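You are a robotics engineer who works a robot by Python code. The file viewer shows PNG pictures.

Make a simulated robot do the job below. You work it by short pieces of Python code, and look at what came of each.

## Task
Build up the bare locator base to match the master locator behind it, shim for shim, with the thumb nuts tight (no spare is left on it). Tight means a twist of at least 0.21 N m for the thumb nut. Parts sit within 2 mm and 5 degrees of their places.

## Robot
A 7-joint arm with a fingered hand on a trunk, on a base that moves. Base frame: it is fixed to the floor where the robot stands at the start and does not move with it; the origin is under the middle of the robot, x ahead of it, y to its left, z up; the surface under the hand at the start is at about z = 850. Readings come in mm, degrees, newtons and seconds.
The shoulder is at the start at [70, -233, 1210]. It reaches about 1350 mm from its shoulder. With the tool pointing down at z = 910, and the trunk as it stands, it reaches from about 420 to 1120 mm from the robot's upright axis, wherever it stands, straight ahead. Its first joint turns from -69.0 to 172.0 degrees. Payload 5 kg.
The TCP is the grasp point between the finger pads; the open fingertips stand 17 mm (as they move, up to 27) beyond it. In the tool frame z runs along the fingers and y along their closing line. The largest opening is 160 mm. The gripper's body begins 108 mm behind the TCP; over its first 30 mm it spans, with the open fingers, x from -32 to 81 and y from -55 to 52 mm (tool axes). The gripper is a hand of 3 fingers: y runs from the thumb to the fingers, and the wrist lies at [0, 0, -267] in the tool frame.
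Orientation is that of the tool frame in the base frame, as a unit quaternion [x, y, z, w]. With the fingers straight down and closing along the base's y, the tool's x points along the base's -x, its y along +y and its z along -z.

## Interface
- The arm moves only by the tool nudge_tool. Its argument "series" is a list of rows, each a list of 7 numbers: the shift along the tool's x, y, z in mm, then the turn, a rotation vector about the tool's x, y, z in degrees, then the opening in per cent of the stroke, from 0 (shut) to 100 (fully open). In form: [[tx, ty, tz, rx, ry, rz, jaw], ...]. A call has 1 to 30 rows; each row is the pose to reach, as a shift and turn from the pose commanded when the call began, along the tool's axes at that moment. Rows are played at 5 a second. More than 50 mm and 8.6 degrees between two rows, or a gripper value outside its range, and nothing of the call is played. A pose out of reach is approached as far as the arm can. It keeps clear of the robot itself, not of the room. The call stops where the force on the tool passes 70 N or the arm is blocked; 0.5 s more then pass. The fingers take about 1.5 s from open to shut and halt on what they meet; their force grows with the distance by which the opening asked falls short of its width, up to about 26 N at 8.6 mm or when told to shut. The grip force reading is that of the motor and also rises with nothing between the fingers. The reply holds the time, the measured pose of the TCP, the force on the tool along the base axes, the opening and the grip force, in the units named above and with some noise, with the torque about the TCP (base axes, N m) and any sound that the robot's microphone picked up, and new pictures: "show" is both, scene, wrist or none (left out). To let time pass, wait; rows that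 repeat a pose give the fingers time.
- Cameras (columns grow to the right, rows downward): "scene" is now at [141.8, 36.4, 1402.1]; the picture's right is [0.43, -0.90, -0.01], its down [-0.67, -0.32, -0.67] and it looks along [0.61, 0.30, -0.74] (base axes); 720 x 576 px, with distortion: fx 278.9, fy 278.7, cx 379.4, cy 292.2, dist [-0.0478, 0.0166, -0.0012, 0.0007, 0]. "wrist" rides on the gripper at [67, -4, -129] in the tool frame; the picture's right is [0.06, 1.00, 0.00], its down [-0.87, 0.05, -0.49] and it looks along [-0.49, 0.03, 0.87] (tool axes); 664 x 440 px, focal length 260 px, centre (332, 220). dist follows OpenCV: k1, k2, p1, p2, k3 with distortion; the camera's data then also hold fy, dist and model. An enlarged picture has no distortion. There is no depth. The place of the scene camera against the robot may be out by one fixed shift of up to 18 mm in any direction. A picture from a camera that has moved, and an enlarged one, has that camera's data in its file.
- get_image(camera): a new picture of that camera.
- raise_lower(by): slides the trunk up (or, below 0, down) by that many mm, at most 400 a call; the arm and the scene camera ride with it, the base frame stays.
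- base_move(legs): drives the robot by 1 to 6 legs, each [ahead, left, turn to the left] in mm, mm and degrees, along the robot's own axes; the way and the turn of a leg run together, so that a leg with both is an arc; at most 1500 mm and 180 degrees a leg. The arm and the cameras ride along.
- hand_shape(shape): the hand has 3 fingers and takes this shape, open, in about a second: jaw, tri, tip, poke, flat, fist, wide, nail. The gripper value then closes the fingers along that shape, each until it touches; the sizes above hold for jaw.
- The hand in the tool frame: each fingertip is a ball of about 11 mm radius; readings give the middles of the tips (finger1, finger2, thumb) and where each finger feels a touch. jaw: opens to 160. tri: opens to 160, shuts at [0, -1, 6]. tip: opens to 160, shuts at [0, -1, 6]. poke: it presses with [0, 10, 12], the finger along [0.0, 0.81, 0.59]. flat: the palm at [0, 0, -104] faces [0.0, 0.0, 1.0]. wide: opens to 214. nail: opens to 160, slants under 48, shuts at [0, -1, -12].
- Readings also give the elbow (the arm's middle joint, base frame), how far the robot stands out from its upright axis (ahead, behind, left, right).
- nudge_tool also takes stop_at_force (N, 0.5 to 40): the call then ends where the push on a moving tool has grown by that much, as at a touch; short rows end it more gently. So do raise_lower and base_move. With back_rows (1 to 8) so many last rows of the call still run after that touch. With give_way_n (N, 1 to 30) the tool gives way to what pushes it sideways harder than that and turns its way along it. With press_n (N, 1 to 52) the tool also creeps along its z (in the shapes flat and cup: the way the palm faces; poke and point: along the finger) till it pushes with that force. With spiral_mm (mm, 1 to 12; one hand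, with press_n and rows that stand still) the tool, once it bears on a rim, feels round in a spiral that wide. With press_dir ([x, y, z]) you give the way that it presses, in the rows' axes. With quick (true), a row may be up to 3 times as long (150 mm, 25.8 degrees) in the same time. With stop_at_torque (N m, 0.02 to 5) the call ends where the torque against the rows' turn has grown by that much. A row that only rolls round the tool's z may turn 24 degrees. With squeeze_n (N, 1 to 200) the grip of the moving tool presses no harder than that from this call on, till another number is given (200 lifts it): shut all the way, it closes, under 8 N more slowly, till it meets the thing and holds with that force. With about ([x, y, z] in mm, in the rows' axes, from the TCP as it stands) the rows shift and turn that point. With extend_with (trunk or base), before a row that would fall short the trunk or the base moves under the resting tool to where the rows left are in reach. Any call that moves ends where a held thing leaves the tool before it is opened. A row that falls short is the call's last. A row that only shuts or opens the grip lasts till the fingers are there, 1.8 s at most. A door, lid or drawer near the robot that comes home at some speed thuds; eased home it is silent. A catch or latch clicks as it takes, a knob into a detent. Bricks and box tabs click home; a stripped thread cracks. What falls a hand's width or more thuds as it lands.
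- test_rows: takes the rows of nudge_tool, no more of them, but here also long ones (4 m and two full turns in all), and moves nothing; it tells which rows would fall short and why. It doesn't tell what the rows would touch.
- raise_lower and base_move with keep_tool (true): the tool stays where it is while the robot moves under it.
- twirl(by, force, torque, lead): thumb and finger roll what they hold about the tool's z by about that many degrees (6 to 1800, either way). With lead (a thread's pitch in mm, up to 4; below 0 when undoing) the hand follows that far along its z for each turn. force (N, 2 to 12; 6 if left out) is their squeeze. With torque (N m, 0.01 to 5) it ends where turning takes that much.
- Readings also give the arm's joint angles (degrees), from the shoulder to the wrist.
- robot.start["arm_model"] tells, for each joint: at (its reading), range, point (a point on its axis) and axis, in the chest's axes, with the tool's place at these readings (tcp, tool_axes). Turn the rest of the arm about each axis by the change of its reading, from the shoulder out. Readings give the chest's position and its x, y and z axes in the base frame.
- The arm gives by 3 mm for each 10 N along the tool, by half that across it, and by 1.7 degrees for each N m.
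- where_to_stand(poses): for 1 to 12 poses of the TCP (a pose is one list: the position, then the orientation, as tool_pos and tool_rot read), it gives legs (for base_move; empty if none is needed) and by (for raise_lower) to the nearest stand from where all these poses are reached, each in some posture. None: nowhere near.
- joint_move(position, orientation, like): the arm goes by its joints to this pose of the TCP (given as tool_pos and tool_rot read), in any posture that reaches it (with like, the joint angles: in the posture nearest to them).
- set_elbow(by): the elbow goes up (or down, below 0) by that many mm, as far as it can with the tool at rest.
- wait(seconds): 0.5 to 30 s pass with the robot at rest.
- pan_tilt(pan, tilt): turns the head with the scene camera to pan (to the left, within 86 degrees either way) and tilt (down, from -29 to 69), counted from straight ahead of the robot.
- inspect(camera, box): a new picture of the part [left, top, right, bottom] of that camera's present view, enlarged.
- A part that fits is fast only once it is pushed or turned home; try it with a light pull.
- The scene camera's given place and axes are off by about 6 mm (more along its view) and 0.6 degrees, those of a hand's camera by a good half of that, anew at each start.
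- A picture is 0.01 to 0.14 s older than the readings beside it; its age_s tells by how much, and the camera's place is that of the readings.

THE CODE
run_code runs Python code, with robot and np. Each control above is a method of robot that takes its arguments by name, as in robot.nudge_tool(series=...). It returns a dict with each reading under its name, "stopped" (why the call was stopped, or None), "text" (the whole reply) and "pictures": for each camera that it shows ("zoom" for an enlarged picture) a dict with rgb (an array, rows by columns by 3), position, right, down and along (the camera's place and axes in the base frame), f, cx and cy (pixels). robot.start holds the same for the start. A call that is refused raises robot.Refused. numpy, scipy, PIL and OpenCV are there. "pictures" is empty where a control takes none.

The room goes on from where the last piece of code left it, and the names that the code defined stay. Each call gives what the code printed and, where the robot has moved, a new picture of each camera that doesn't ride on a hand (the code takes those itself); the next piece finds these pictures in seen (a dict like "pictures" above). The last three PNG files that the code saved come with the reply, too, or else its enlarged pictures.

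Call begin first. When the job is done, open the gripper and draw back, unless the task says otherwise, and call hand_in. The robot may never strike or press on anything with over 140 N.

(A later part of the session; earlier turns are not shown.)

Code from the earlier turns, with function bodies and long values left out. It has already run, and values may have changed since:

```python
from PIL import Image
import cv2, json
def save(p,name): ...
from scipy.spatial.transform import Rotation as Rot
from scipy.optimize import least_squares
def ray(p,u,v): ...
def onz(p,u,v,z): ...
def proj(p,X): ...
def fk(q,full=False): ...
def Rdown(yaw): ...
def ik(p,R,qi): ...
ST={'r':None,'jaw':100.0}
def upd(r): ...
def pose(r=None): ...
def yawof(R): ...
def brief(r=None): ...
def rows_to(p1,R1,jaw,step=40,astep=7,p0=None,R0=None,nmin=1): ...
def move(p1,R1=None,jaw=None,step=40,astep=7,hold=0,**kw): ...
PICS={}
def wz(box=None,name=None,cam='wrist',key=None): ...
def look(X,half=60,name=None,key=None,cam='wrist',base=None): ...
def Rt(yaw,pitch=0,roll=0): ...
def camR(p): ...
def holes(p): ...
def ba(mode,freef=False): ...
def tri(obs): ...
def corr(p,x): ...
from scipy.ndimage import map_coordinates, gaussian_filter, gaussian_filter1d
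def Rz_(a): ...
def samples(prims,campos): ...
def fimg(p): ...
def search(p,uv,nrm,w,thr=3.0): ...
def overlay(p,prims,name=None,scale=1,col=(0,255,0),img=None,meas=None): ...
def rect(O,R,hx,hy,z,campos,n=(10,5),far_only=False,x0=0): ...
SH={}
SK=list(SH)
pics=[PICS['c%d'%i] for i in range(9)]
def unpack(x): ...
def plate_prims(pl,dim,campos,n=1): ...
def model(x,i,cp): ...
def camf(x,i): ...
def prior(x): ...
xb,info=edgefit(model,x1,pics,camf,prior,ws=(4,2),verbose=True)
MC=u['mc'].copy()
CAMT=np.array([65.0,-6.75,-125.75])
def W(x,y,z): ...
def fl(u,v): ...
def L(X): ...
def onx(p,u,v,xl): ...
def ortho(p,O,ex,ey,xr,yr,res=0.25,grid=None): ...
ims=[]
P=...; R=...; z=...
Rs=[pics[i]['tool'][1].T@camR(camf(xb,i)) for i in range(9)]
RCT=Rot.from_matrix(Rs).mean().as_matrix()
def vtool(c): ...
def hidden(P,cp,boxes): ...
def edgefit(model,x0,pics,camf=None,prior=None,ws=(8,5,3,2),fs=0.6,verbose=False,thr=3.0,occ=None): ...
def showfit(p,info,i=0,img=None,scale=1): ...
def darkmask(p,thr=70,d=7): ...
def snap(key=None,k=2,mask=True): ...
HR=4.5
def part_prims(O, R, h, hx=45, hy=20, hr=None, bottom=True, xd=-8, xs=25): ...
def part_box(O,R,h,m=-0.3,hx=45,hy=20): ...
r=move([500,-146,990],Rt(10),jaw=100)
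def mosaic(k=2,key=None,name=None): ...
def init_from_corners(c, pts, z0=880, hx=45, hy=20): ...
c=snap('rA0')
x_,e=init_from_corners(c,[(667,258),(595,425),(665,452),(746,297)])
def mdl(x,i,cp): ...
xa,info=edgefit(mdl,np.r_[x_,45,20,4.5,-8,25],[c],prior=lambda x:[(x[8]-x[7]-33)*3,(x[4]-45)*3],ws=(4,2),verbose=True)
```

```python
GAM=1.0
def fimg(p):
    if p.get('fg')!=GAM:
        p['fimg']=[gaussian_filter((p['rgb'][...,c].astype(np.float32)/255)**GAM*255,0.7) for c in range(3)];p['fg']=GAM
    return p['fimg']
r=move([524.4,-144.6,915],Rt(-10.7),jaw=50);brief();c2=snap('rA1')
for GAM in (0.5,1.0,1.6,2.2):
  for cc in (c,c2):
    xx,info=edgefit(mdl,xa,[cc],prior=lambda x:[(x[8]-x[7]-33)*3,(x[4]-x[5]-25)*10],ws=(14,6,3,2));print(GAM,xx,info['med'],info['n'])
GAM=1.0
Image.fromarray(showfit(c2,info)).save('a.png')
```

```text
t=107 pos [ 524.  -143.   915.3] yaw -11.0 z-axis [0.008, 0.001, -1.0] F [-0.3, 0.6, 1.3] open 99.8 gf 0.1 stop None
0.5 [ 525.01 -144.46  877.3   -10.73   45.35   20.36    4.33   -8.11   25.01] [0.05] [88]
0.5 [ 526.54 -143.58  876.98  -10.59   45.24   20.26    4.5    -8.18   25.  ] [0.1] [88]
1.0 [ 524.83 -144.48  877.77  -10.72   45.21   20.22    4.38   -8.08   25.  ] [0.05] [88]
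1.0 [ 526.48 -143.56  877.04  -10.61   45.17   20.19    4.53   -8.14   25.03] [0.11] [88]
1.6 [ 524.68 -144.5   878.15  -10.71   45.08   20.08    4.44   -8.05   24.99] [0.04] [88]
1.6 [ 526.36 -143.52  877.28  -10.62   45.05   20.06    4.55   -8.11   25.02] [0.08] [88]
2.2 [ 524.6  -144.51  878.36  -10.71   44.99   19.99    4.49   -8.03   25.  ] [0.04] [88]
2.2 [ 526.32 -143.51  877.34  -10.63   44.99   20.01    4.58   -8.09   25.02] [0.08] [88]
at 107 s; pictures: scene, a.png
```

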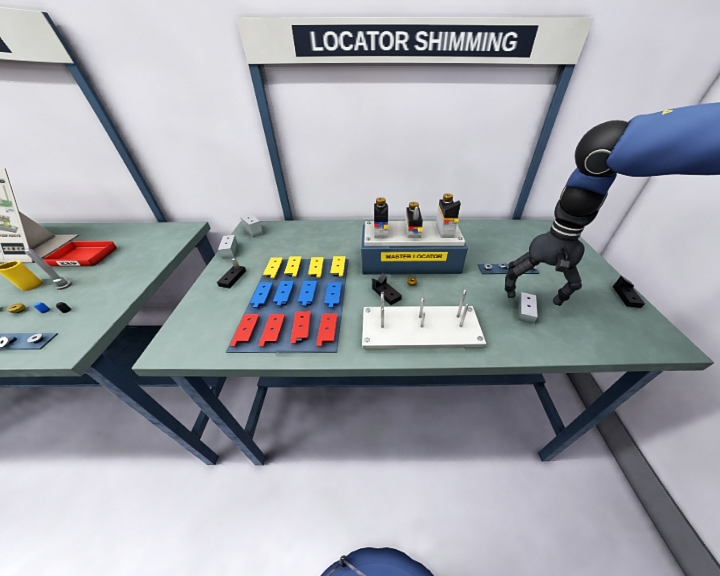

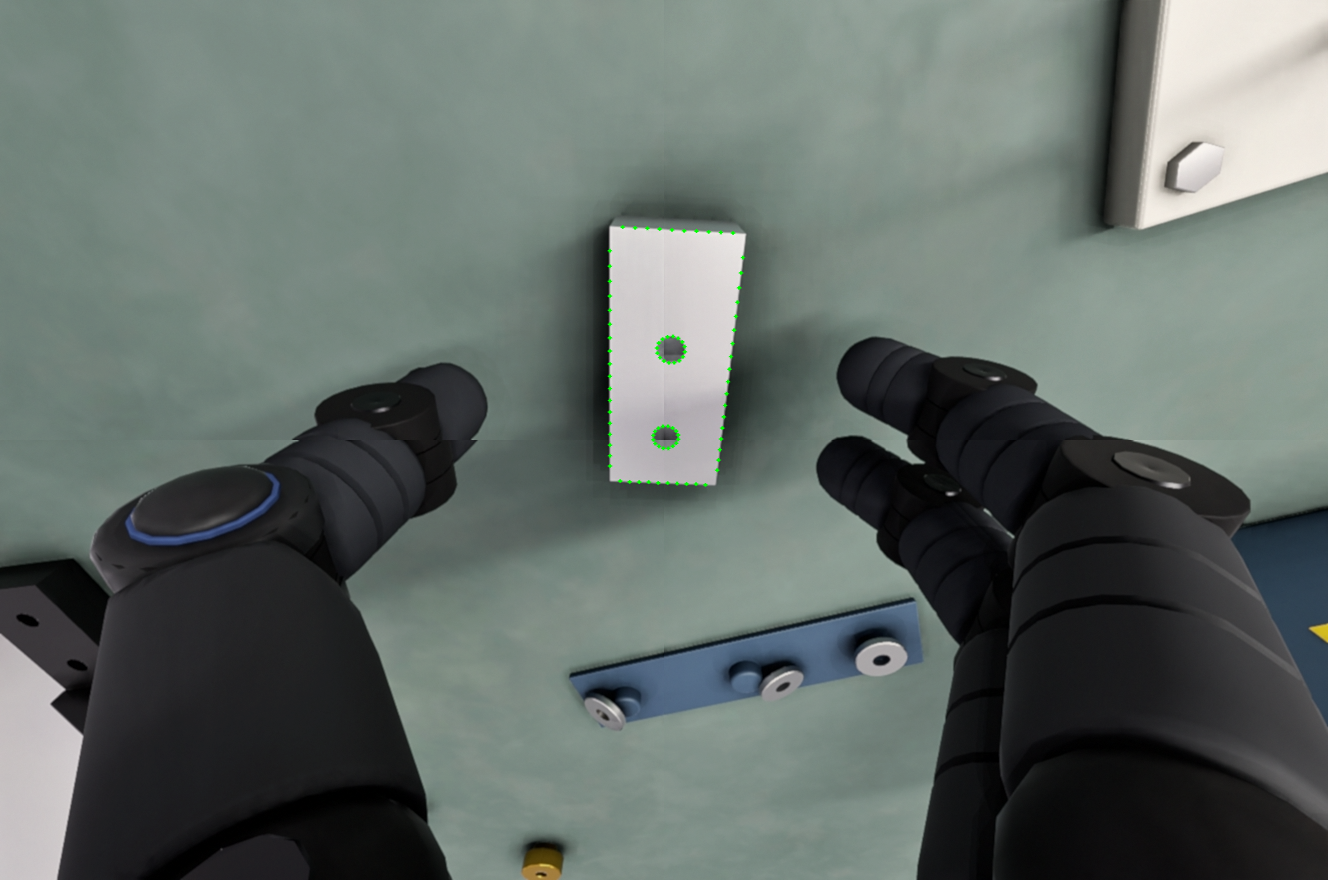

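```python
GAM=2.2;HR=4.55
def search(p,uv,nrm,w,thr=3.0):
    im=fimg(p);H,Wd=im[0].shape;s_=np.arange(-w-1.5,w+1.51,0.5);tn=np.stack([-nrm[:,1],nrm[:,0]],1)
    prof=0
    for o in (-2,-1,0,1,2):
        q=uv[:,None,:]+nrm[:,None,:]*s_[None,:,None]+o*tn[:,None,:]-.5
        prof=prof+np.stack([map_coordinates(c,[q[...,1],q[...,0]],order=1,mode='nearest') for c in im],-1)/5
    g=np.linalg.norm(prof[:,2:]-prof[:,:-2],axis=2);s2=s_[1:-1]
    pp=(prof/255+1e-4)**(1/2.2)*255;gp=np.linalg.norm(pp[:,2:]-pp[:,:-2],axis=2)/np.sqrt(3)
    loc=np.zeros_like(g,bool);loc[:,1:-1]=(g[:,1:-1]>=g[:,2:])&(g[:,1:-1]>g[:,:-2])
    sc_=np.where(loc,np.minimum(gp,20)*np.exp(-.5*(s2/(w*.8))**2)+1e-2*gp,0)
    i=np.clip(sc_.argmax(1),1,len(s2)-2);n=np.arange(len(i));a,b,c=g[n,i-1],g[n,i],g[n,i+1]
    off=s2[i]+.25*(a-c)/np.minimum(a-2*b+c,-1e-9)
    ok=(gp[n,i]>thr)&loc[n,i]&(uv[:,0]>w+3)&(uv[:,0]<Wd-w-3)&(uv[:,1]>w+3)&(uv[:,1]<H-w-3)
    if p.get('mask') is not None:
        ok&=~p['mask'][np.clip(uv[:,1].astype(int),0,H-1),np.clip(uv[:,0].astype(int),0,Wd-1)]
    return np.where(ok,off,0),ok
def prior(x):
    u=unpack(x);return np.r_[(u['view']/[1,1,1,.1,.1,.1]).ravel()*.2,u['dim'][-1],u['f']*20,(u['sd'][0]-45)*30,(u['dim'][4]-100)*30]
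xb,info=edgefit(model,xb,pics,camf,prior,ws=(2.5,2),verbose=True)
u=unpack(xb)
for k in ('mc','pl','dim','sz','sd'): print(k,u[k])
ct=np.array([pics[i]['tool'][1].T@(camf(xb,i)['position']-pics[i]['tool'][0]) for i in range(9)]);print(ct.mean(0),ct.std(0))
MC=u['mc'].copy();CAMT=ct.mean(0);RCT=Rot.from_matrix([pics[i]['tool'][1].T@camR(camf(xb,i)) for i in range(9)]).mean().as_matrix()
PL=u['pl'].copy();DIM=u['dim'].copy();RP=Rz_(PL[3]);OP=PL[:3].copy()
for j,k in enumerate(SK): SH[k]=np.r_[u['sh'][j,:2],u['sz'][j//4],u['sh'][j,2]];print(k,L(SH[k][:3]),SH[k][3]-PL[3])
```

```text
edge med px [0.08, 0.09, 0.07, 0.09, 0.09, 0.09, 0.09, 0.09, 0.08] n [297, 311, 274, 343, 302, 199, 265, 303, 232]
mc [-1.85  0.94  3.37  0.01 -0.05  0.18]
pl [412.68 143.4  866.74  10.64]
dim [ 64.83 149.94  -7.88  25.14 100.     3.97   3.93 100.28  74.24  88.24   2.85  -0.  ]
sz [866.87 867.8  868.8 ]
sd [45.   20.03]
[  63.6    -6.54 -125.96] [0.62 1.33 0.59]
r1 [ -4.84 450.     0.13] -0.08050846407686052
r2 [ -4.9  379.96   0.13] -0.033912787410580236
r3 [  3.98 309.33   0.13] 5.602180235125543
r4 [ -4.92 239.98   0.13] 0.002983077625351882
b1 [126.71 449.02   1.06] -0.0568282951363237
b2 [133.77 385.63   1.06] -0.05173358091156466
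b3 [133.1  315.32   1.06] -0.0358432534758748
b4 [125.02 239.96   1.06] -0.029347961646145393
y1 [255.17 449.75   2.07] -0.06091523853774561
y2 [261.31 385.88   2.07] 2.494799110510174
y3 [255.74 309.81   2.07] 3.2072266983921427
y4 [261.07 238.6    2.07] 0.27306828992772303
at 107 s; pictures: none, as the robot has not moved
```

```python
DIM=np.array([64.83,149.94,-8,25,100,3.98,3.95,100.2,74.2,88.2,2.85,0])
def settle(n=2):
    return upd(robot.nudge_tool(series=[[0,0,0,0,0,0,float(ST['jaw'])]]*n))
def jawto(j,**kw):
    ST['jaw']=j;return upd(robot.nudge_tool(series=[[0,0,0,0,0,0,float(j)]]*3,**kw))
def relmove(c,Pd,Rd,step=20,astep=6,hold=1,**kw):
    P0,R0=vtool(c);rows=rows_to(Pd,Rd,ST['jaw'],step,astep,P0,R0)
    r=upd(robot.nudge_tool(series=rows+[rows[-1]]*hold,**kw))
    if r['stopped']: print('STOP:',r['stopped'])
    return r
def dmove(d,step=20,hold=0,**kw):
    R=pose()[1];dd=R.T@np.array(d,float);n=max(1,int(np.ceil(np.linalg.norm(dd)/step)))
    rows=[list(map(float,np.r_[dd*k/n,0,0,0,ST['jaw']])) for k in range(1,n+1)]
    r=upd(robot.nudge_tool(series=rows+[rows[-1]]*hold,**kw))
    if r['stopped']: print('STOP:',r['stopped'])
    return r
def fit_flat(c,x0,h,prims=part_prims,ws=(14,8,4,2),**kw):
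    x0=np.array(x0,float)
    x,info=edgefit(lambda x,i,cp:prims(x[:3],Rz_(x[3]),h,bottom=False),x0,[c],prior=lambda x:(x-x0)*.03,ws=ws,**kw)
    e=info['e'][0];print('part',x,'med',info['med'],'n',info['n'],'inl',int((abs(e)<.6).sum()))
    return x,info
def crop(im,c,X,hw=260,hh=200,s=2):
    u_,v_=proj(c,X);u_=int(np.clip(u_,hw,im.shape[1]-hw));v_=int(np.clip(v_,hh,im.shape[0]-hh))
    return cv2.resize(im[v_-hh:v_+hh,u_-hw:u_+hw],None,fx=s,fy=s,interpolation=cv2.INTER_CUBIC)
def png(im,name='a.png'): Image.fromarray(np.ascontiguousarray(im)).save(name)
jawto(40);c=snap();xp,info=fit_flat(c,xx[:4],26)
relmove(c,xp[:3]+[0,0,-3],Rt(xp[3]),step=10,stop_at_force=8);brief()
c=snap();xp,info=fit_flat(c,xp,26);P,R=vtool(c);print('part in tool',R.T@(xp[:3]-P),xp[3]-yawof(R),ST['r']['fingertips'])
png(crop(showfit(c,info),c,xp[:3]))
```

```text
part [ 527.3  -143.82  877.57  -10.49] med [0.11] n [88] inl 88
t=111 pos [ 526.3 -145.3  874.3] yaw -10.4 z-axis [-0.003, -0.006, -1.0] F [-0.6, 0.3, 0.3] open 63.1 gf 0.1 stop None
part [ 526.31 -143.06  877.99  -10.55] med [0.13] n [56] inl 56
part in tool [-0.42  0.09 -2.8 ] -0.1577504009165498 [[15.0, 42.4, 7.4], [-14.5, 42.8, 6.2], [-0.2, -44.8, 5.2]]
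at 111 s; pictures: scene, a.png
```

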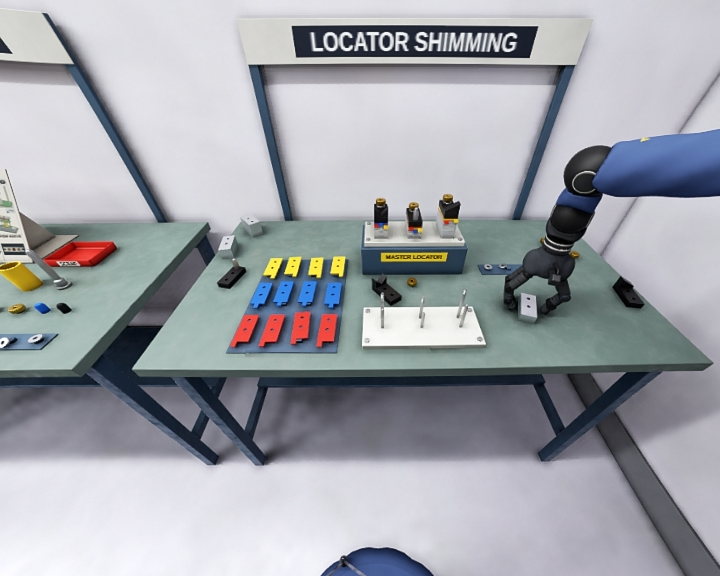

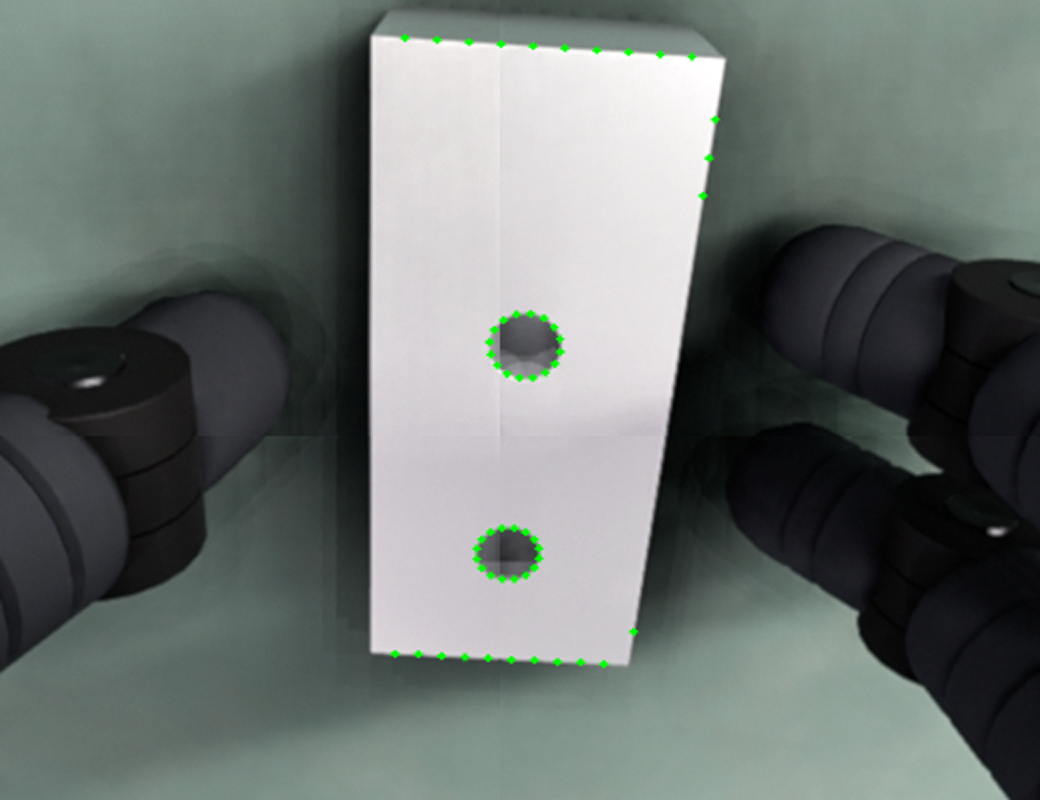

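```python
def nomask(c):
    d=dict(c);d['mask']=None;fimg(c);d['fimg']=c['fimg'];d['fg']=c['fg'];return d
def tipboxes(c,r_=11.5):
    P,R=vtool(c);return [(P+R@np.array(t),R,[-r_,-r_+2.5,-r_],[r_,r_-2.5,r_]) for t in ST['r']['fingertips']]
def fit_held(c,h,init=None,prims=part_prims,boxes=None,ws=(10,6,3,2),bottom=True,thr=3.0):
    # pose of the held part in the tool frame
    P,R=vtool(c);t0,Q0=init if init is not None else ST['held']
    def ps(x): return P+R@(t0+x[:3]),R@Rot.from_rotvec(np.radians(x[3:])).as_matrix()@Q0
    boxes=boxes or (lambda O,Rr:[part_box(O,Rr,h)])
    tb=[(P+R@np.array([t[0],t[1],t[2]-3]),R,[-9,-13,-9],[9,13,9]) for t in ST['r']['fingertips']] if h<10 else []
    x,info=edgefit(lambda x,i,cp:prims(*ps(x),h,bottom=bottom),np.zeros(6),[nomask(c)],prior=lambda x:x*.05,ws=ws,occ=lambda x,i:boxes(*ps(x))+tb,thr=thr)
    O,Rr=ps(x);ST['held']=(R.T@(O-P),R.T@Rr)
    e=info['e'][0];print('held',ST['held'][0],'rot',np.degrees(Rot.from_matrix(ST['held'][1]@np.diag([-1.,1,-1])).as_rotvec()),'med',info['med'],'n',info['n'],'inl',int((abs(e)<.6).sum()),'sd',info['sd'])
    return O,Rr,info
ST['held']=(R.T@(xp[:3]-P),R.T@Rz_(xp[3]))
r=jawto(0);print(r['text'])
c=snap();O,Rr,info=fit_held(c,26)
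dmove([0,0,24],step=8,hold=2);brief()
c=snap();O,Rr,info=fit_held(c,26);png(crop(showfit(c,info),c,O));print(ST['r']['fingertips'])
```

```text
clock: 112.9
tool_pos: [526.3, -145.5, 874.2]
tool_rot: [0.091, 0.996, -0.003, 0.001]
wrist_force: [0.3, 0.3, -0.1]
mean force: [0.05, 0.0, 0.11]
wrist_torque: [0.02, 0.01, -0.02]
opening: 34.3
gripper_force: 25.9
shape: jaw
fingertips: [[15.8, 27.4, 5.8], [-14.8, 28.3, 6.0], [0.5, -29.1, 4.7]]
touch: [[15.0, 19.7, 5.2], [-14.5, 19.2, 5.8], [0.0, -20.3, 5.0]]
joint angles: [120.2, 52.9, -130.0, 108.6, -70.5, 11.6, 71.4]
elbow: [255.0, -440.7, 1371.7]
joints allow a turn about the tool's z of: [100.0, -240.0]
trunk travel left (down, up): [-600.0, 340.0]
robot x, y, heading: [-247.1, 145.9, 9.3]
stands out: [774.0, 280.0, 280.0, 771.0]
chest position: [-240.2, 139.4, 1210.3]
chest axes: [[0.9863, 0.1646, -0.0042], [-0.1646, 0.9863, 0.0051], [0.005, -0.0043, 1.0]]
head pan, tilt: [0.1, 41.9]
held [-0.56  0.28 -2.91] rot [ 0.03 -0.33  0.16] med [0.14] n [105] inl 99 sd [0.02 0.01 0.05 0.13 0.05 0.03]
t=114 pos [ 527.8 -144.2  899.6] yaw -10.4 z-axis [0.001, -0.006, -1.0] F [-0.4, 0.4, -2.1] open 34.3 gf 25.8 stop None
held [-0.47  0.31 -3.  ] rot [ 0.15 -0.4   0.2 ] med [0.15] n [107] inl 101 sd [0.02 0.01 0.04 0.13 0.05 0.03]
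[[15.8, 27.4, 5.8], [-14.8, 28.3, 6.0], [0.5, -29.1, 4.7]]
at 115 s; pictures: scene, a.png
```

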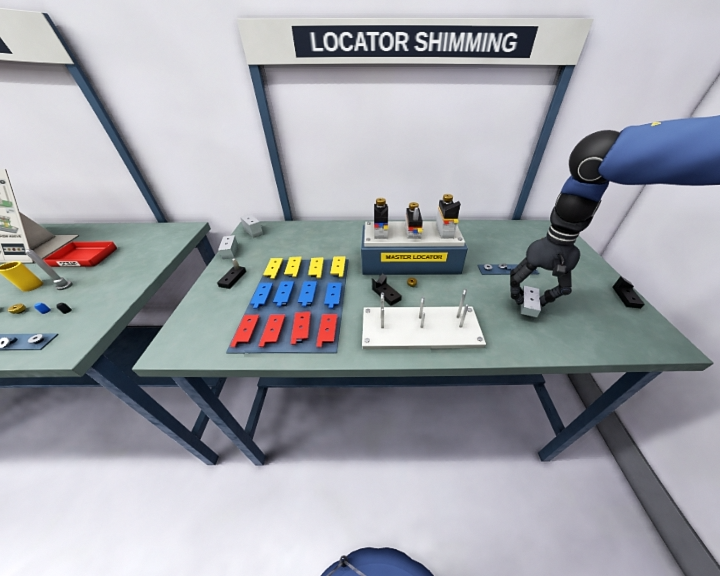

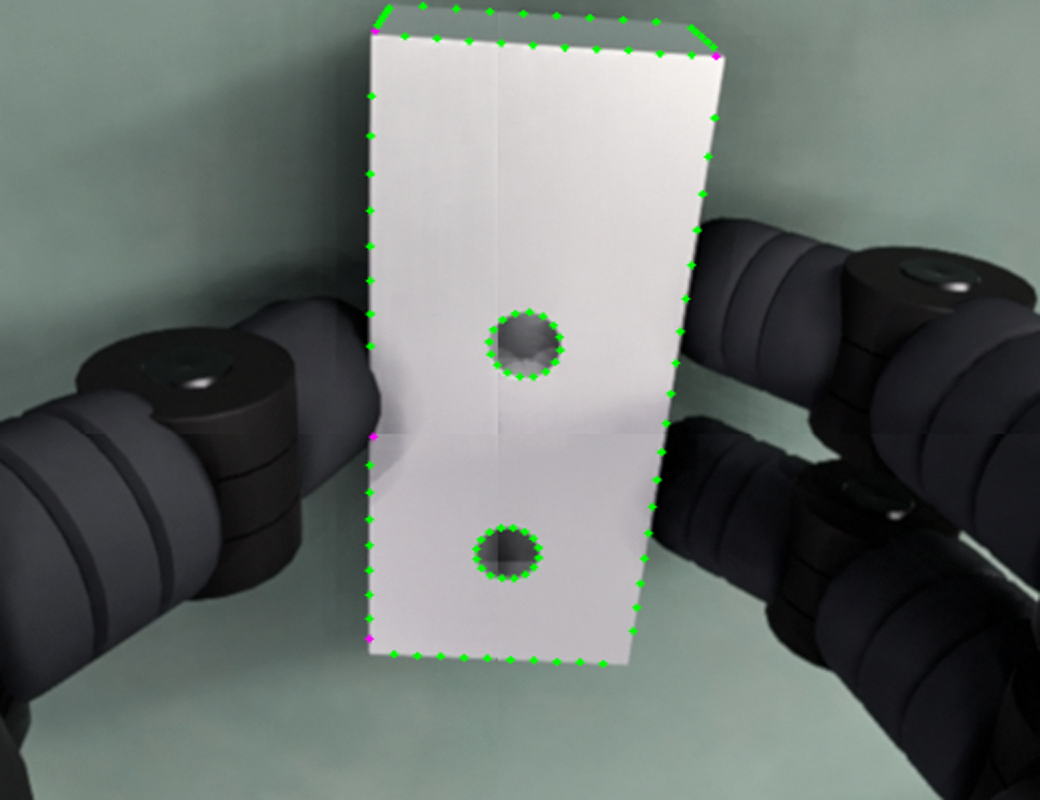

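```python
SY=dict(L=100.,M=0.,R=-100.);SHT=dict(L=88.2,M=74.2,R=100.2);STACK=dict(L=0,M=0,R=0)
FEAT={}
def plate_model(O,R):
    pr=rect(O,R,DIM[0],DIM[1],0,None,(20,40))
    for s_ in 'LMR':
        y,h,z0=SY[s_],SHT[s_],STACK[s_]+3
        pr.append(('cyl',O+R@[-8,y,min(z0,h-29)],O+R@[-8,y,h-28],DIM[5],6));pr.append(('cyl',O+R@[25,y,min(z0,h-4)],O+R@[25,y,h-3],DIM[6],10))
        pr.append(('circ',O+R@[25,y,h],R[:,2],DIM[10],10,180))
    return pr
def stack_boxes(O,R):
    b=[]
    for s_ in 'LMR':
        if STACK[s_]>0:
            b.append((O+R@[0,SY[s_],0],R,[-47,-22,.1],[47,22,STACK[s_]+1]))
            b.append((O+R@[0,SY[s_],0],R,[-62,-22,STACK[s_]*.4],[-45,22,STACK[s_]+1]))
        if s_ in FEAT: b.append((O+R@[0,SY[s_],0],R,[-47,-22,STACK[s_]],[-22,22,STACK[s_]+36]))
    return b
def fit_plate(c,extra=[],ws=(10,6,3,2),x0=None):
    x0=np.r_[PL,0,0] if x0 is None else np.array(x0,float)
    def ps(x): return x[:3],Rz_(x[3])@Rot.from_rotvec(np.radians([x[4],x[5],0])).as_matrix()
    x,info=edgefit(lambda x,i,cp:plate_model(*ps(x)),x0,[c],prior=lambda x:np.r_[(x[:4]-x0[:4])*.03,x[4:]*5],ws=ws,occ=lambda x,i:stack_boxes(*ps(x))+extra)
    e=info['e'][0];print('plate d',x-np.r_[PL,0,0],'med',info['med'],'n',info['n'],'inl',int((abs(e)<.6).sum()),'sd',info['sd'])
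    return ps(x)+(info,)
def measure(st,h,prims=part_prims,boxes=None,refit=True,flip=False,**kw):
    c=snap()
    if refit: O,Rr,i1=fit_held(c,h,prims=prims,boxes=boxes,**kw)
    else:
        P,R=vtool(c);O,Rr,i1=P+R@ST['held'][0],R@ST['held'][1],None
    ex=[(O,Rr,[-47,-22,-h-1],[47,22,1])]+([(O,Rr,[-62,-22,-h-1],[-45,22,1])] if h<10 else [])+([(O,Rr,[-47,-22,0],[-22,22,36])] if 15<h<20 else [])
    Op,Rp,i2=fit_plate(c,ex)
    o=Rp.T@(O-Op)-[0,SY[st],0];Q=Rp.T@Rr
    sb=o+Q@[25,0,-h];db=o+Q@[-8,0,-h];rv=np.degrees(Rot.from_matrix(Q).as_rotvec())
    print('  => stud hole err',sb[:2]-[25,0],'dowel hole err',db[:2]-[-8,0],'bottom z %.1f'%(o[2]-h),'rot',rv)
    im=showfit(c,i2)
    if i1: im=showfit(c,i1,img=im)
    ST['im']=im
    return dict(c=c,O=O,Rr=Rr,Op=Op,Rp=Rp,sb=sb,db=db,rv=rv,z=o[2]-h,h=h,st=st,err=max(np.linalg.norm(sb[:2]-[25,0]),np.linalg.norm(db[:2]-[-8,0])))
def goal(m,zb):
    Od=m['Op']+m['Rp']@[0,SY[m['st']],zb+m['h']];Rd=m['Rp']@ST['held'][1].T
    return Od-Rd@ST['held'][0],Rd
def carry(st,h,zb):
    Rd=RP@ST['held'][1].T;return W(0,SY[st],zb+h)-Rd@ST['held'][0],Rd
P,R=pose();move([P[0],P[1],OP[2]+125+26],step=30)
move(*carry('M',26,125),step=30);move(*carry('M',26,84),step=20,hold=2);brief()
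m=measure('M',26);png(ST['im'])
```

```text
t=120 pos [414.1 142.8 975.3] yaw 11.1 z-axis [-0.013, 0.007, -1.0] F [0.7, -0.8, -1.8] open 34.4 gf 25.8 stop None
held [-0.61  0.49 -2.98] rot [ 0.61 -0.46  0.07] med [0.22] n [107] inl 97 sd [0.02 0.02 0.05 0.14 0.05 0.03]
plate d [-0.43 -0.43  0.89  0.09  0.03  0.03] med [0.09] n [120] inl 118 sd [0.02 0.03 0.04 0.01 0.02 0.03]
  => stud hole err [ 0.99 -0.11] dowel hole err [ 1.   -0.41] bottom z 85.4 rot [-0.07  0.08  0.53]
at 120 s; pictures: scene, a.png
```

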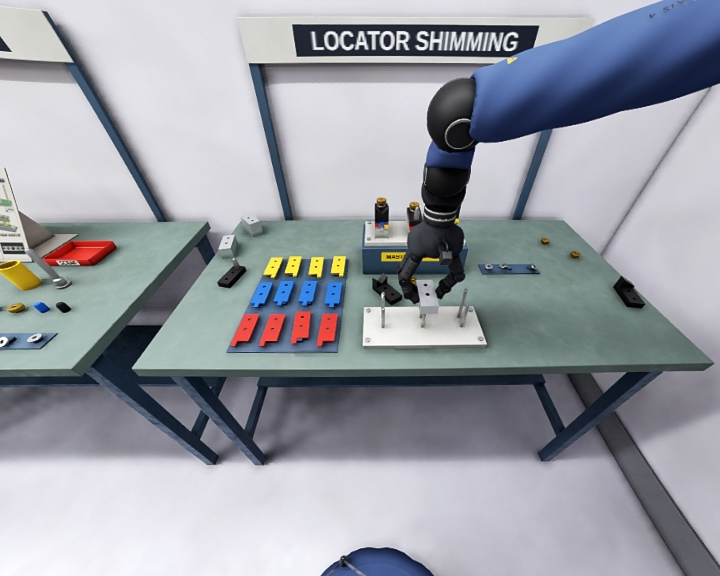

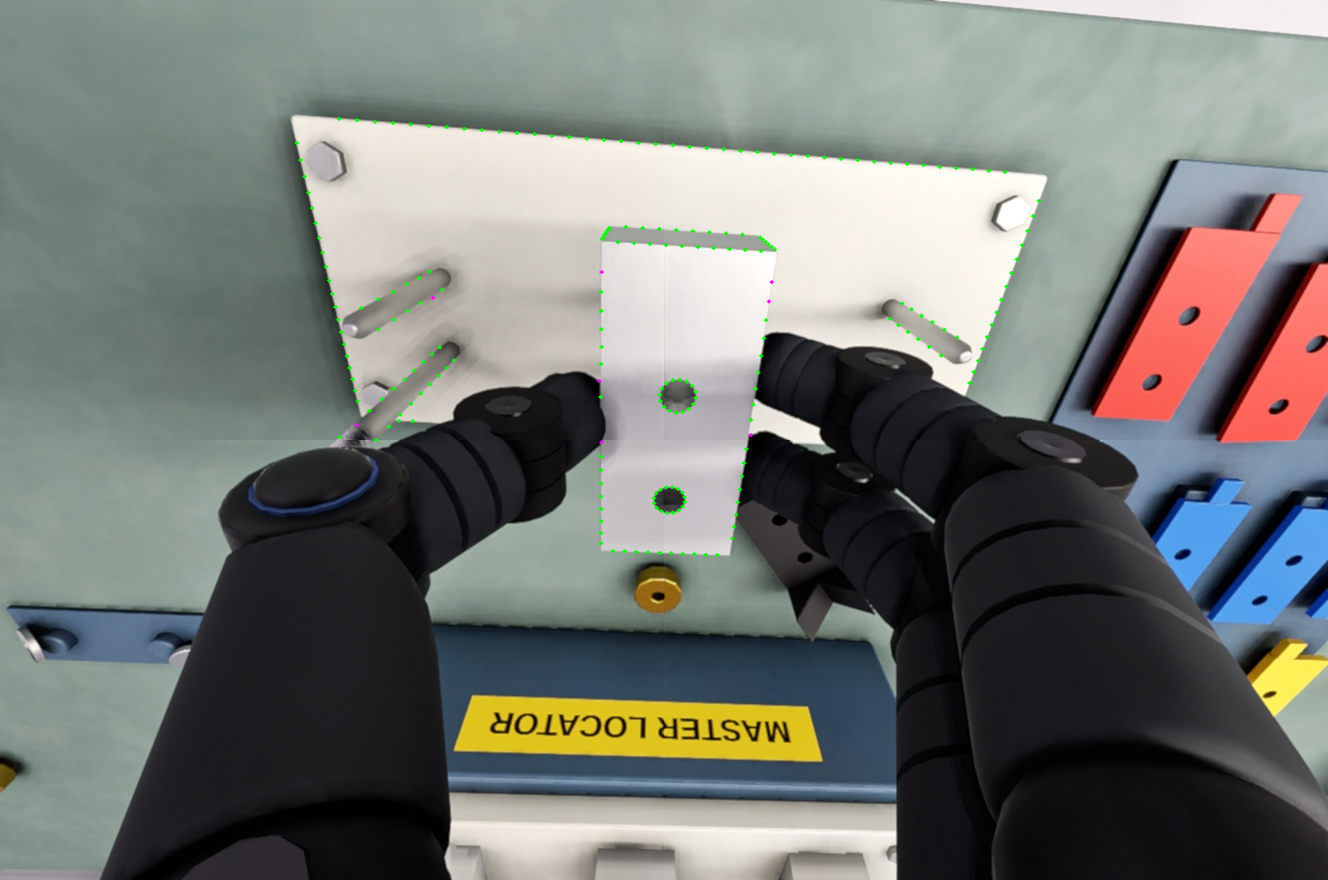

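```python
ST['held']=(np.array([-0.5,0.33,-3.0]),Rot.from_rotvec(np.radians([0.2,-0.4,0.17])).as_matrix()@np.diag([-1.,1,-1]))
m=measure('M',26,refit=False)
for it in range(4):
    relmove(m['c'],*goal(m,78),hold=2);brief();m=measure('M',26,refit=False)
    if m['err']<0.3: break
```

```text
plate d [-0.44 -0.42  0.9   0.09  0.03  0.04] med [0.09] n [120] inl 118 sd [0.02 0.03 0.04 0.01 0.02 0.03]
  => stud hole err [ 0.86 -0.13] dowel hole err [ 0.86 -0.38] bottom z 85.4 rot [0.34 0.13 0.43]
t=120 pos [412.1 142.9 967.7] yaw 10.7 z-axis [-0.012, -0.001, -1.0] F [-0.1, 0.3, -2.7] open 34.1 gf 25.7 stop None
plate d [-0.25  0.16 -0.7  -0.01 -0.01  0.09] med [0.1] n [115] inl 111 sd [0.02 0.03 0.04 0.01 0.02 0.03]
  => stud hole err [-0.38 -0.48] dowel hole err [-0.38 -0.43] bottom z 78.4 rot [-0.11  0.2  -0.08]
t=121 pos [411.4 143.6 967.5] yaw 10.7 z-axis [-0.012, -0.001, -1.0] F [-0.6, -0.6, -2.3] open 34.1 gf 26.3 stop None
plate d [ 0.21 -0.56 -0.08  0.01 -0.09  0.09] med [0.1] n [114] inl 112 sd [0.02 0.03 0.04 0.01 0.02 0.03]
  => stud hole err [-0.31  0.62] dowel hole err [-0.31  0.67] bottom z 77.6 rot [-0.13  0.17 -0.07]
t=122 pos [411.8 142.4 967.8] yaw 10.6 z-axis [-0.004, 0.002, -1.0] F [1.1, 0.2, -2.7] open 34.1 gf 26.0 stop None
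plate d [-0.08  0.04 -0.53 -0.02 -0.01  0.08] med [0.09] n [117] inl 112 sd [0.02 0.03 0.04 0.01 0.02 0.03]
  => stud hole err [ 0.31 -0.23] dowel hole err [ 0.31 -0.19] bottom z 77.9 rot [-0.07 -0.27 -0.07]
t=122 pos [411.7 142.4 967.8] yaw 10.6 z-axis [-0.004, 0.002, -1.0] F [-0.9, 0.3, -2.3] open 34.1 gf 26.2 stop None
plate d [-0.13  0.   -0.56 -0.02 -0.01  0.08] med [0.09] n [117] inl 111 sd [0.02 0.03 0.04 0.01 0.02 0.03]
  => stud hole err [ 0.26 -0.19] dowel hole err [ 0.26 -0.15] bottom z 77.9 rot [-0.07 -0.27 -0.07]
at 122 s; pictures: scene, 271_zoom.png, 272_zoom.png, 273_zoom.png
```

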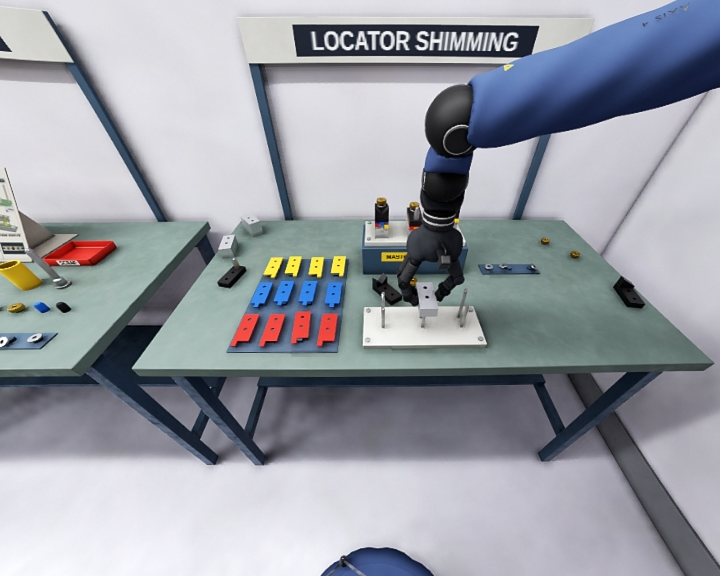

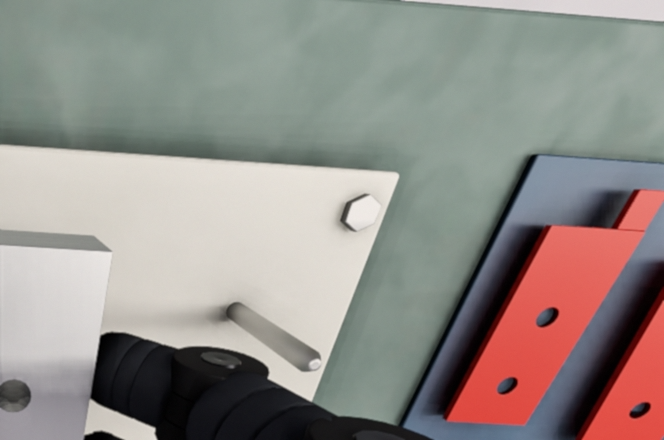

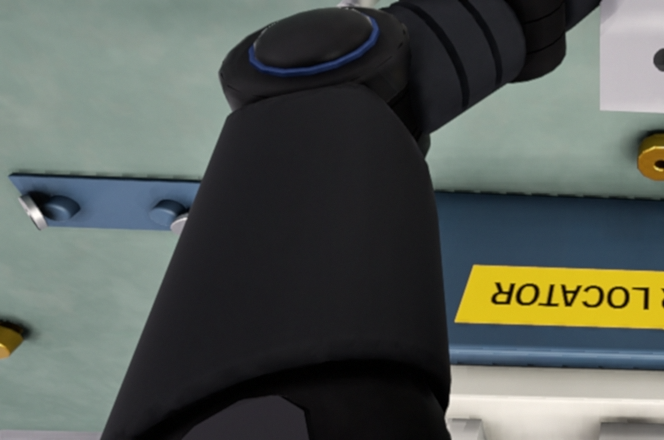

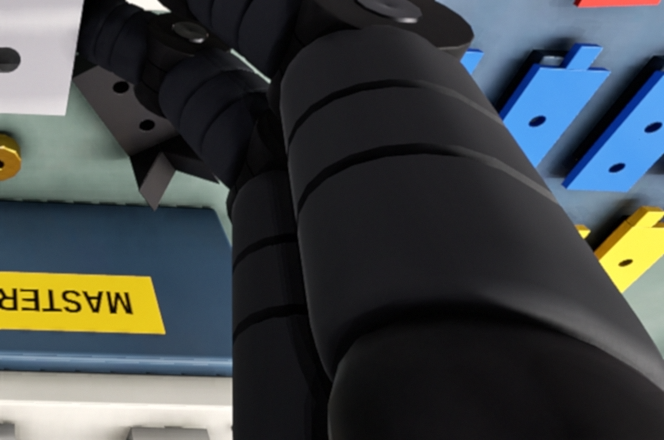

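```python
for zb in (62,44):
    r=relmove(m['c'],*goal(m,zb),step=3,hold=1,stop_at_force=7);brief();m=measure('M',26,refit=False)
    if r['stopped']: break
png(ST['im'])
```

```text
t=124 pos [411.8 142.5 952.1] yaw 10.8 z-axis [-0.016, 0.0, -1.0] F [-1.0, 0.0, -2.7] open 34.1 gf 25.9 stop None
plate d [ 0.31 -0.36 -1.25 -0.01 -0.02  0.1 ] med [0.09] n [107] inl 103 sd [0.02 0.03 0.03 0.01 0.02 0.03]
  => stud hole err [0.24 0.23] dowel hole err [0.24 0.27] bottom z 62.3 rot [-0.01  0.3  -0.07]
t=126 pos [412.  142.  932.9] yaw 10.8 z-axis [-0.009, 0.007, -1.0] F [-1.0, 3.5, -2.0] open 34.1 gf 26.0 stop None
plate d [ 0.16 -1.13 -0.14  0.03 -0.05  0.17] med [0.1] n [110] inl 100 sd [0.01 0.02 0.03 0.01 0.01 0.03]
  => stud hole err [-0.42 -0.78] dowel hole err [-0.42 -0.76] bottom z 44.4 rot [ 0.31 -0.1  -0.03]
at 126 s; pictures: scene, a.png
```

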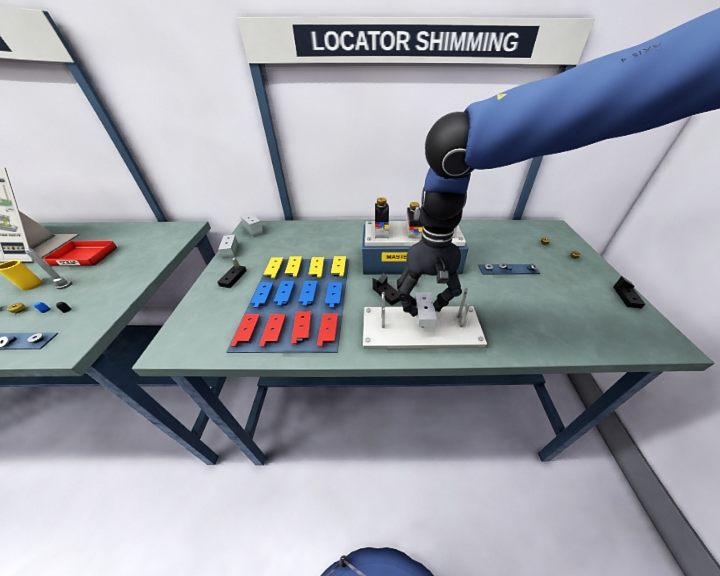

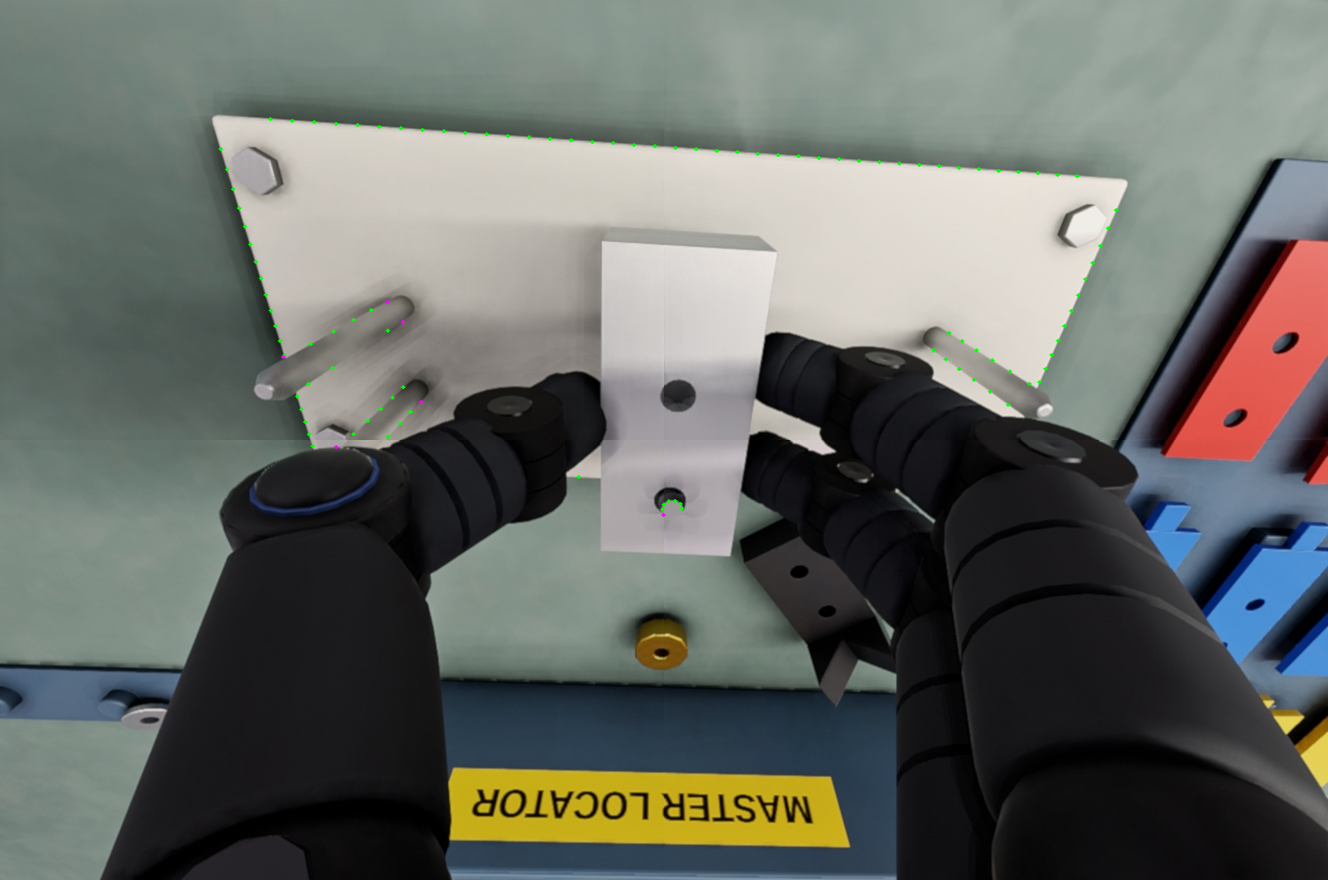

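```python
for zb in (22,-1.5):
    r=relmove(m['c'],*goal(m,zb),step=3,hold=1,stop_at_force=8);brief();m=measure('M',26,refit=False)
    if r['stopped']: break
if m['z']<1.5:
    jawto(34);brief();dmove([0,0,100],step=20,hold=1);STACK['M']=26
    c=snap();png(c['rgb'])
```

```text
t=128 pos [412.4 143.9 910.8] yaw 10.7 z-axis [-0.011, 0.007, -1.0] F [-0.1, 0.2, -3.0] open 34.1 gf 26.4 stop None
plate d [ 1.    0.22  0.13 -0.04  0.02  0.06] med [0.14] n [121] inl 117 sd [0.01 0.02 0.02 0.01 0.01 0.02]
  => stud hole err [0.05 0.61] dowel hole err [0.05 0.63] bottom z 21.6 rot [ 0.25 -0.   -0.04]
t=130 pos [412.4 142.5 890.8] yaw 10.7 z-axis [-0.012, -0.001, -1.0] F [0.5, -0.1, 3.4] open 33.5 gf 26.0 stop None
plate d [-0.41 -0.5   0.19  0.03 -0.08  0.05] med [0.17] n [134] inl 117 sd [0.01 0.02 0.01 0.01 0.01 0.02]
  => stud hole err [-0.31 -0.28] dowel hole err [-0.31 -0.24] bottom z 0.8 rot [-0.14  0.1  -0.07]
t=132 pos [412.5 142.6 890.7] yaw 10.7 z-axis [-0.01, -0.001, -1.0] F [-0.6, -0.1, 0.4] open 54.6 gf 0.0 stop None
at 134 s; pictures: scene, a.png
```

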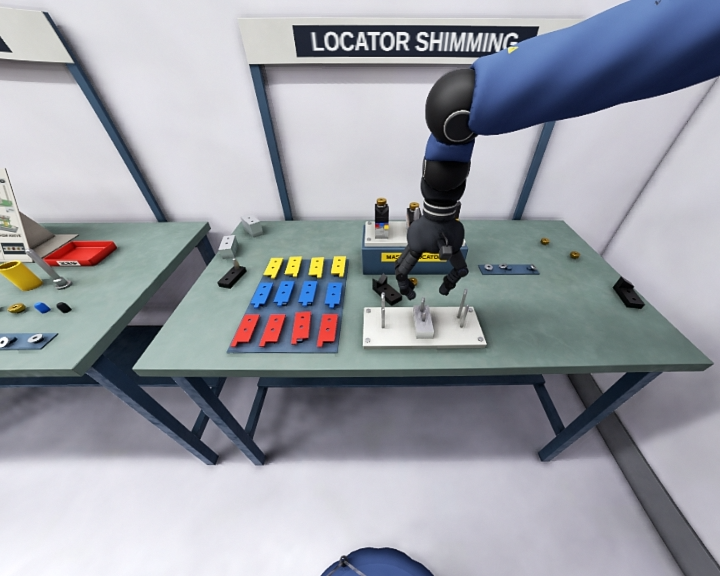

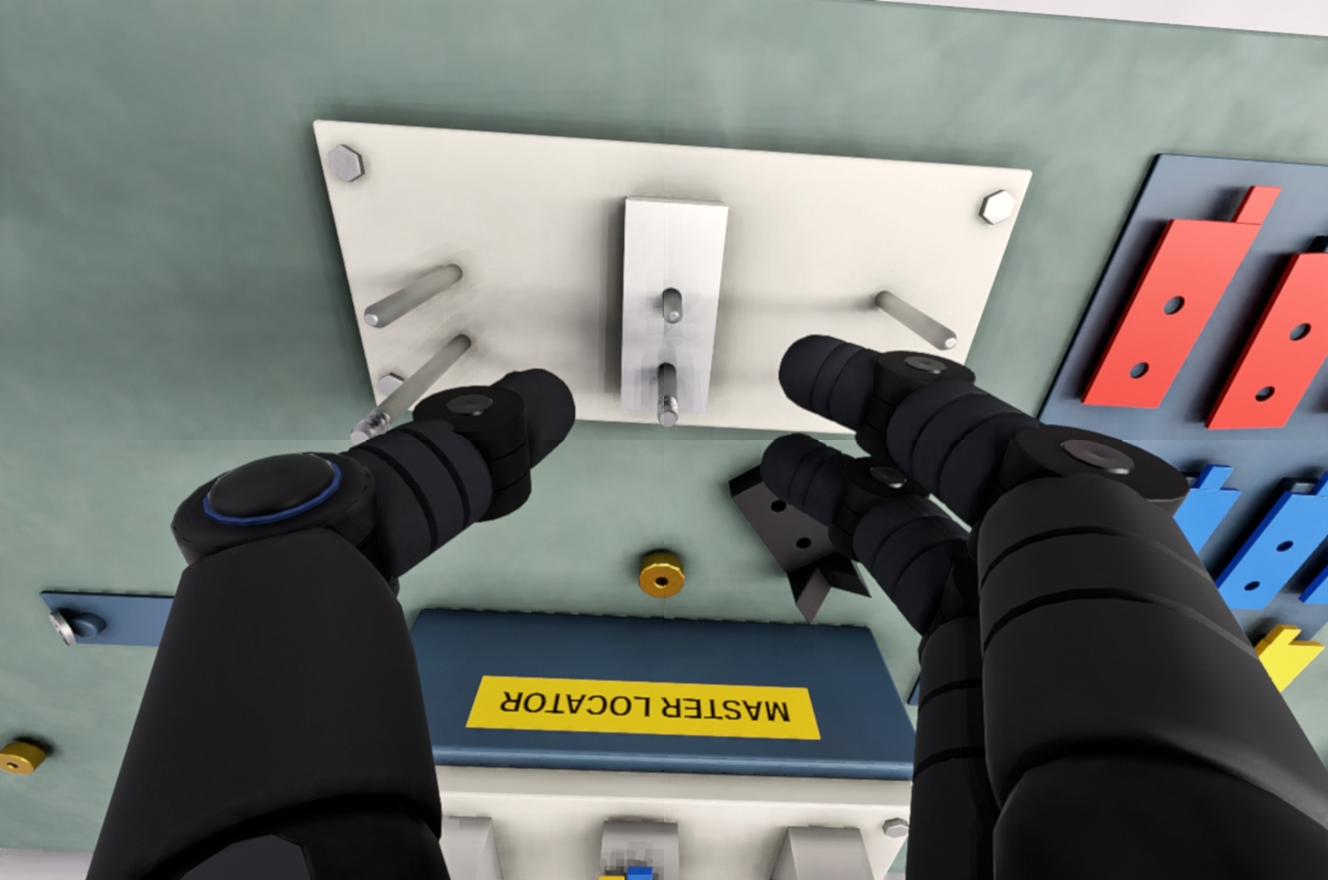

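```python
TH=dict(r=3.,b=4.,y=5.);TABY=dict(r=14.,b=0.,y=-14.)
def mk_shim(col):
    def f(O,R,h,bottom=True):
        C=lambda x,y,z=0:O+R@np.array([x,y,z],float);ty=TABY[col]
        pr=[('seg',C(-45,-20),C(45,-20),22),('seg',C(-45,20),C(45,20),22),('seg',C(45,-20),C(45,20),12)]
        for x_ in (-8,25): pr.append(('circ',C(x_,0),R[:,2],HR,14,70,180));pr.append(('circ',C(x_,0),R[:,2],HR,8,70,0))
        for a,b in ((-20,ty-7),(ty+7,20)):
            if b-a>5: pr.append(('seg',C(-45,a,-h),C(-45,b,-h),6))
        return pr
    return f
def hover_shim(k,jaw=31):
    x=SH[k];P,R=pose()
    if P[2]<OP[2]+125: move([P[0],P[1],OP[2]+130],step=30)
    move([x[0],x[1],OP[2]+130],Rt(x[3]),jaw=jaw,step=35);move(x[:3]+[0,0,28],Rt(x[3]),step=30,hold=2)
    c=snap();xp,info=fit_flat(nomask(c),x,TH[k[0]],mk_shim(k[0]),ws=(12,7,4,2));brief();print(ST['r']['fingertips'])
    return c,xp,info
c,xp,info=hover_shim('b4');png(crop(showfit(c,info),c,xp[:3],330,240))
```

```text
part [492.06 403.28 867.13  10.63] med [0.19] n [112] inl 90
t=139 pos [490.5 401.  898.1] yaw 10.2 z-axis [0.01, 0.005, -1.0] F [-0.6, 0.1, -0.9] open 50.1 gf 0.0 stop None
[[14.7, 34.3, 5.9], [-15.1, 35.2, 5.9], [-0.6, -36.7, 5.2]]
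at 139 s; pictures: scene, a.png
```

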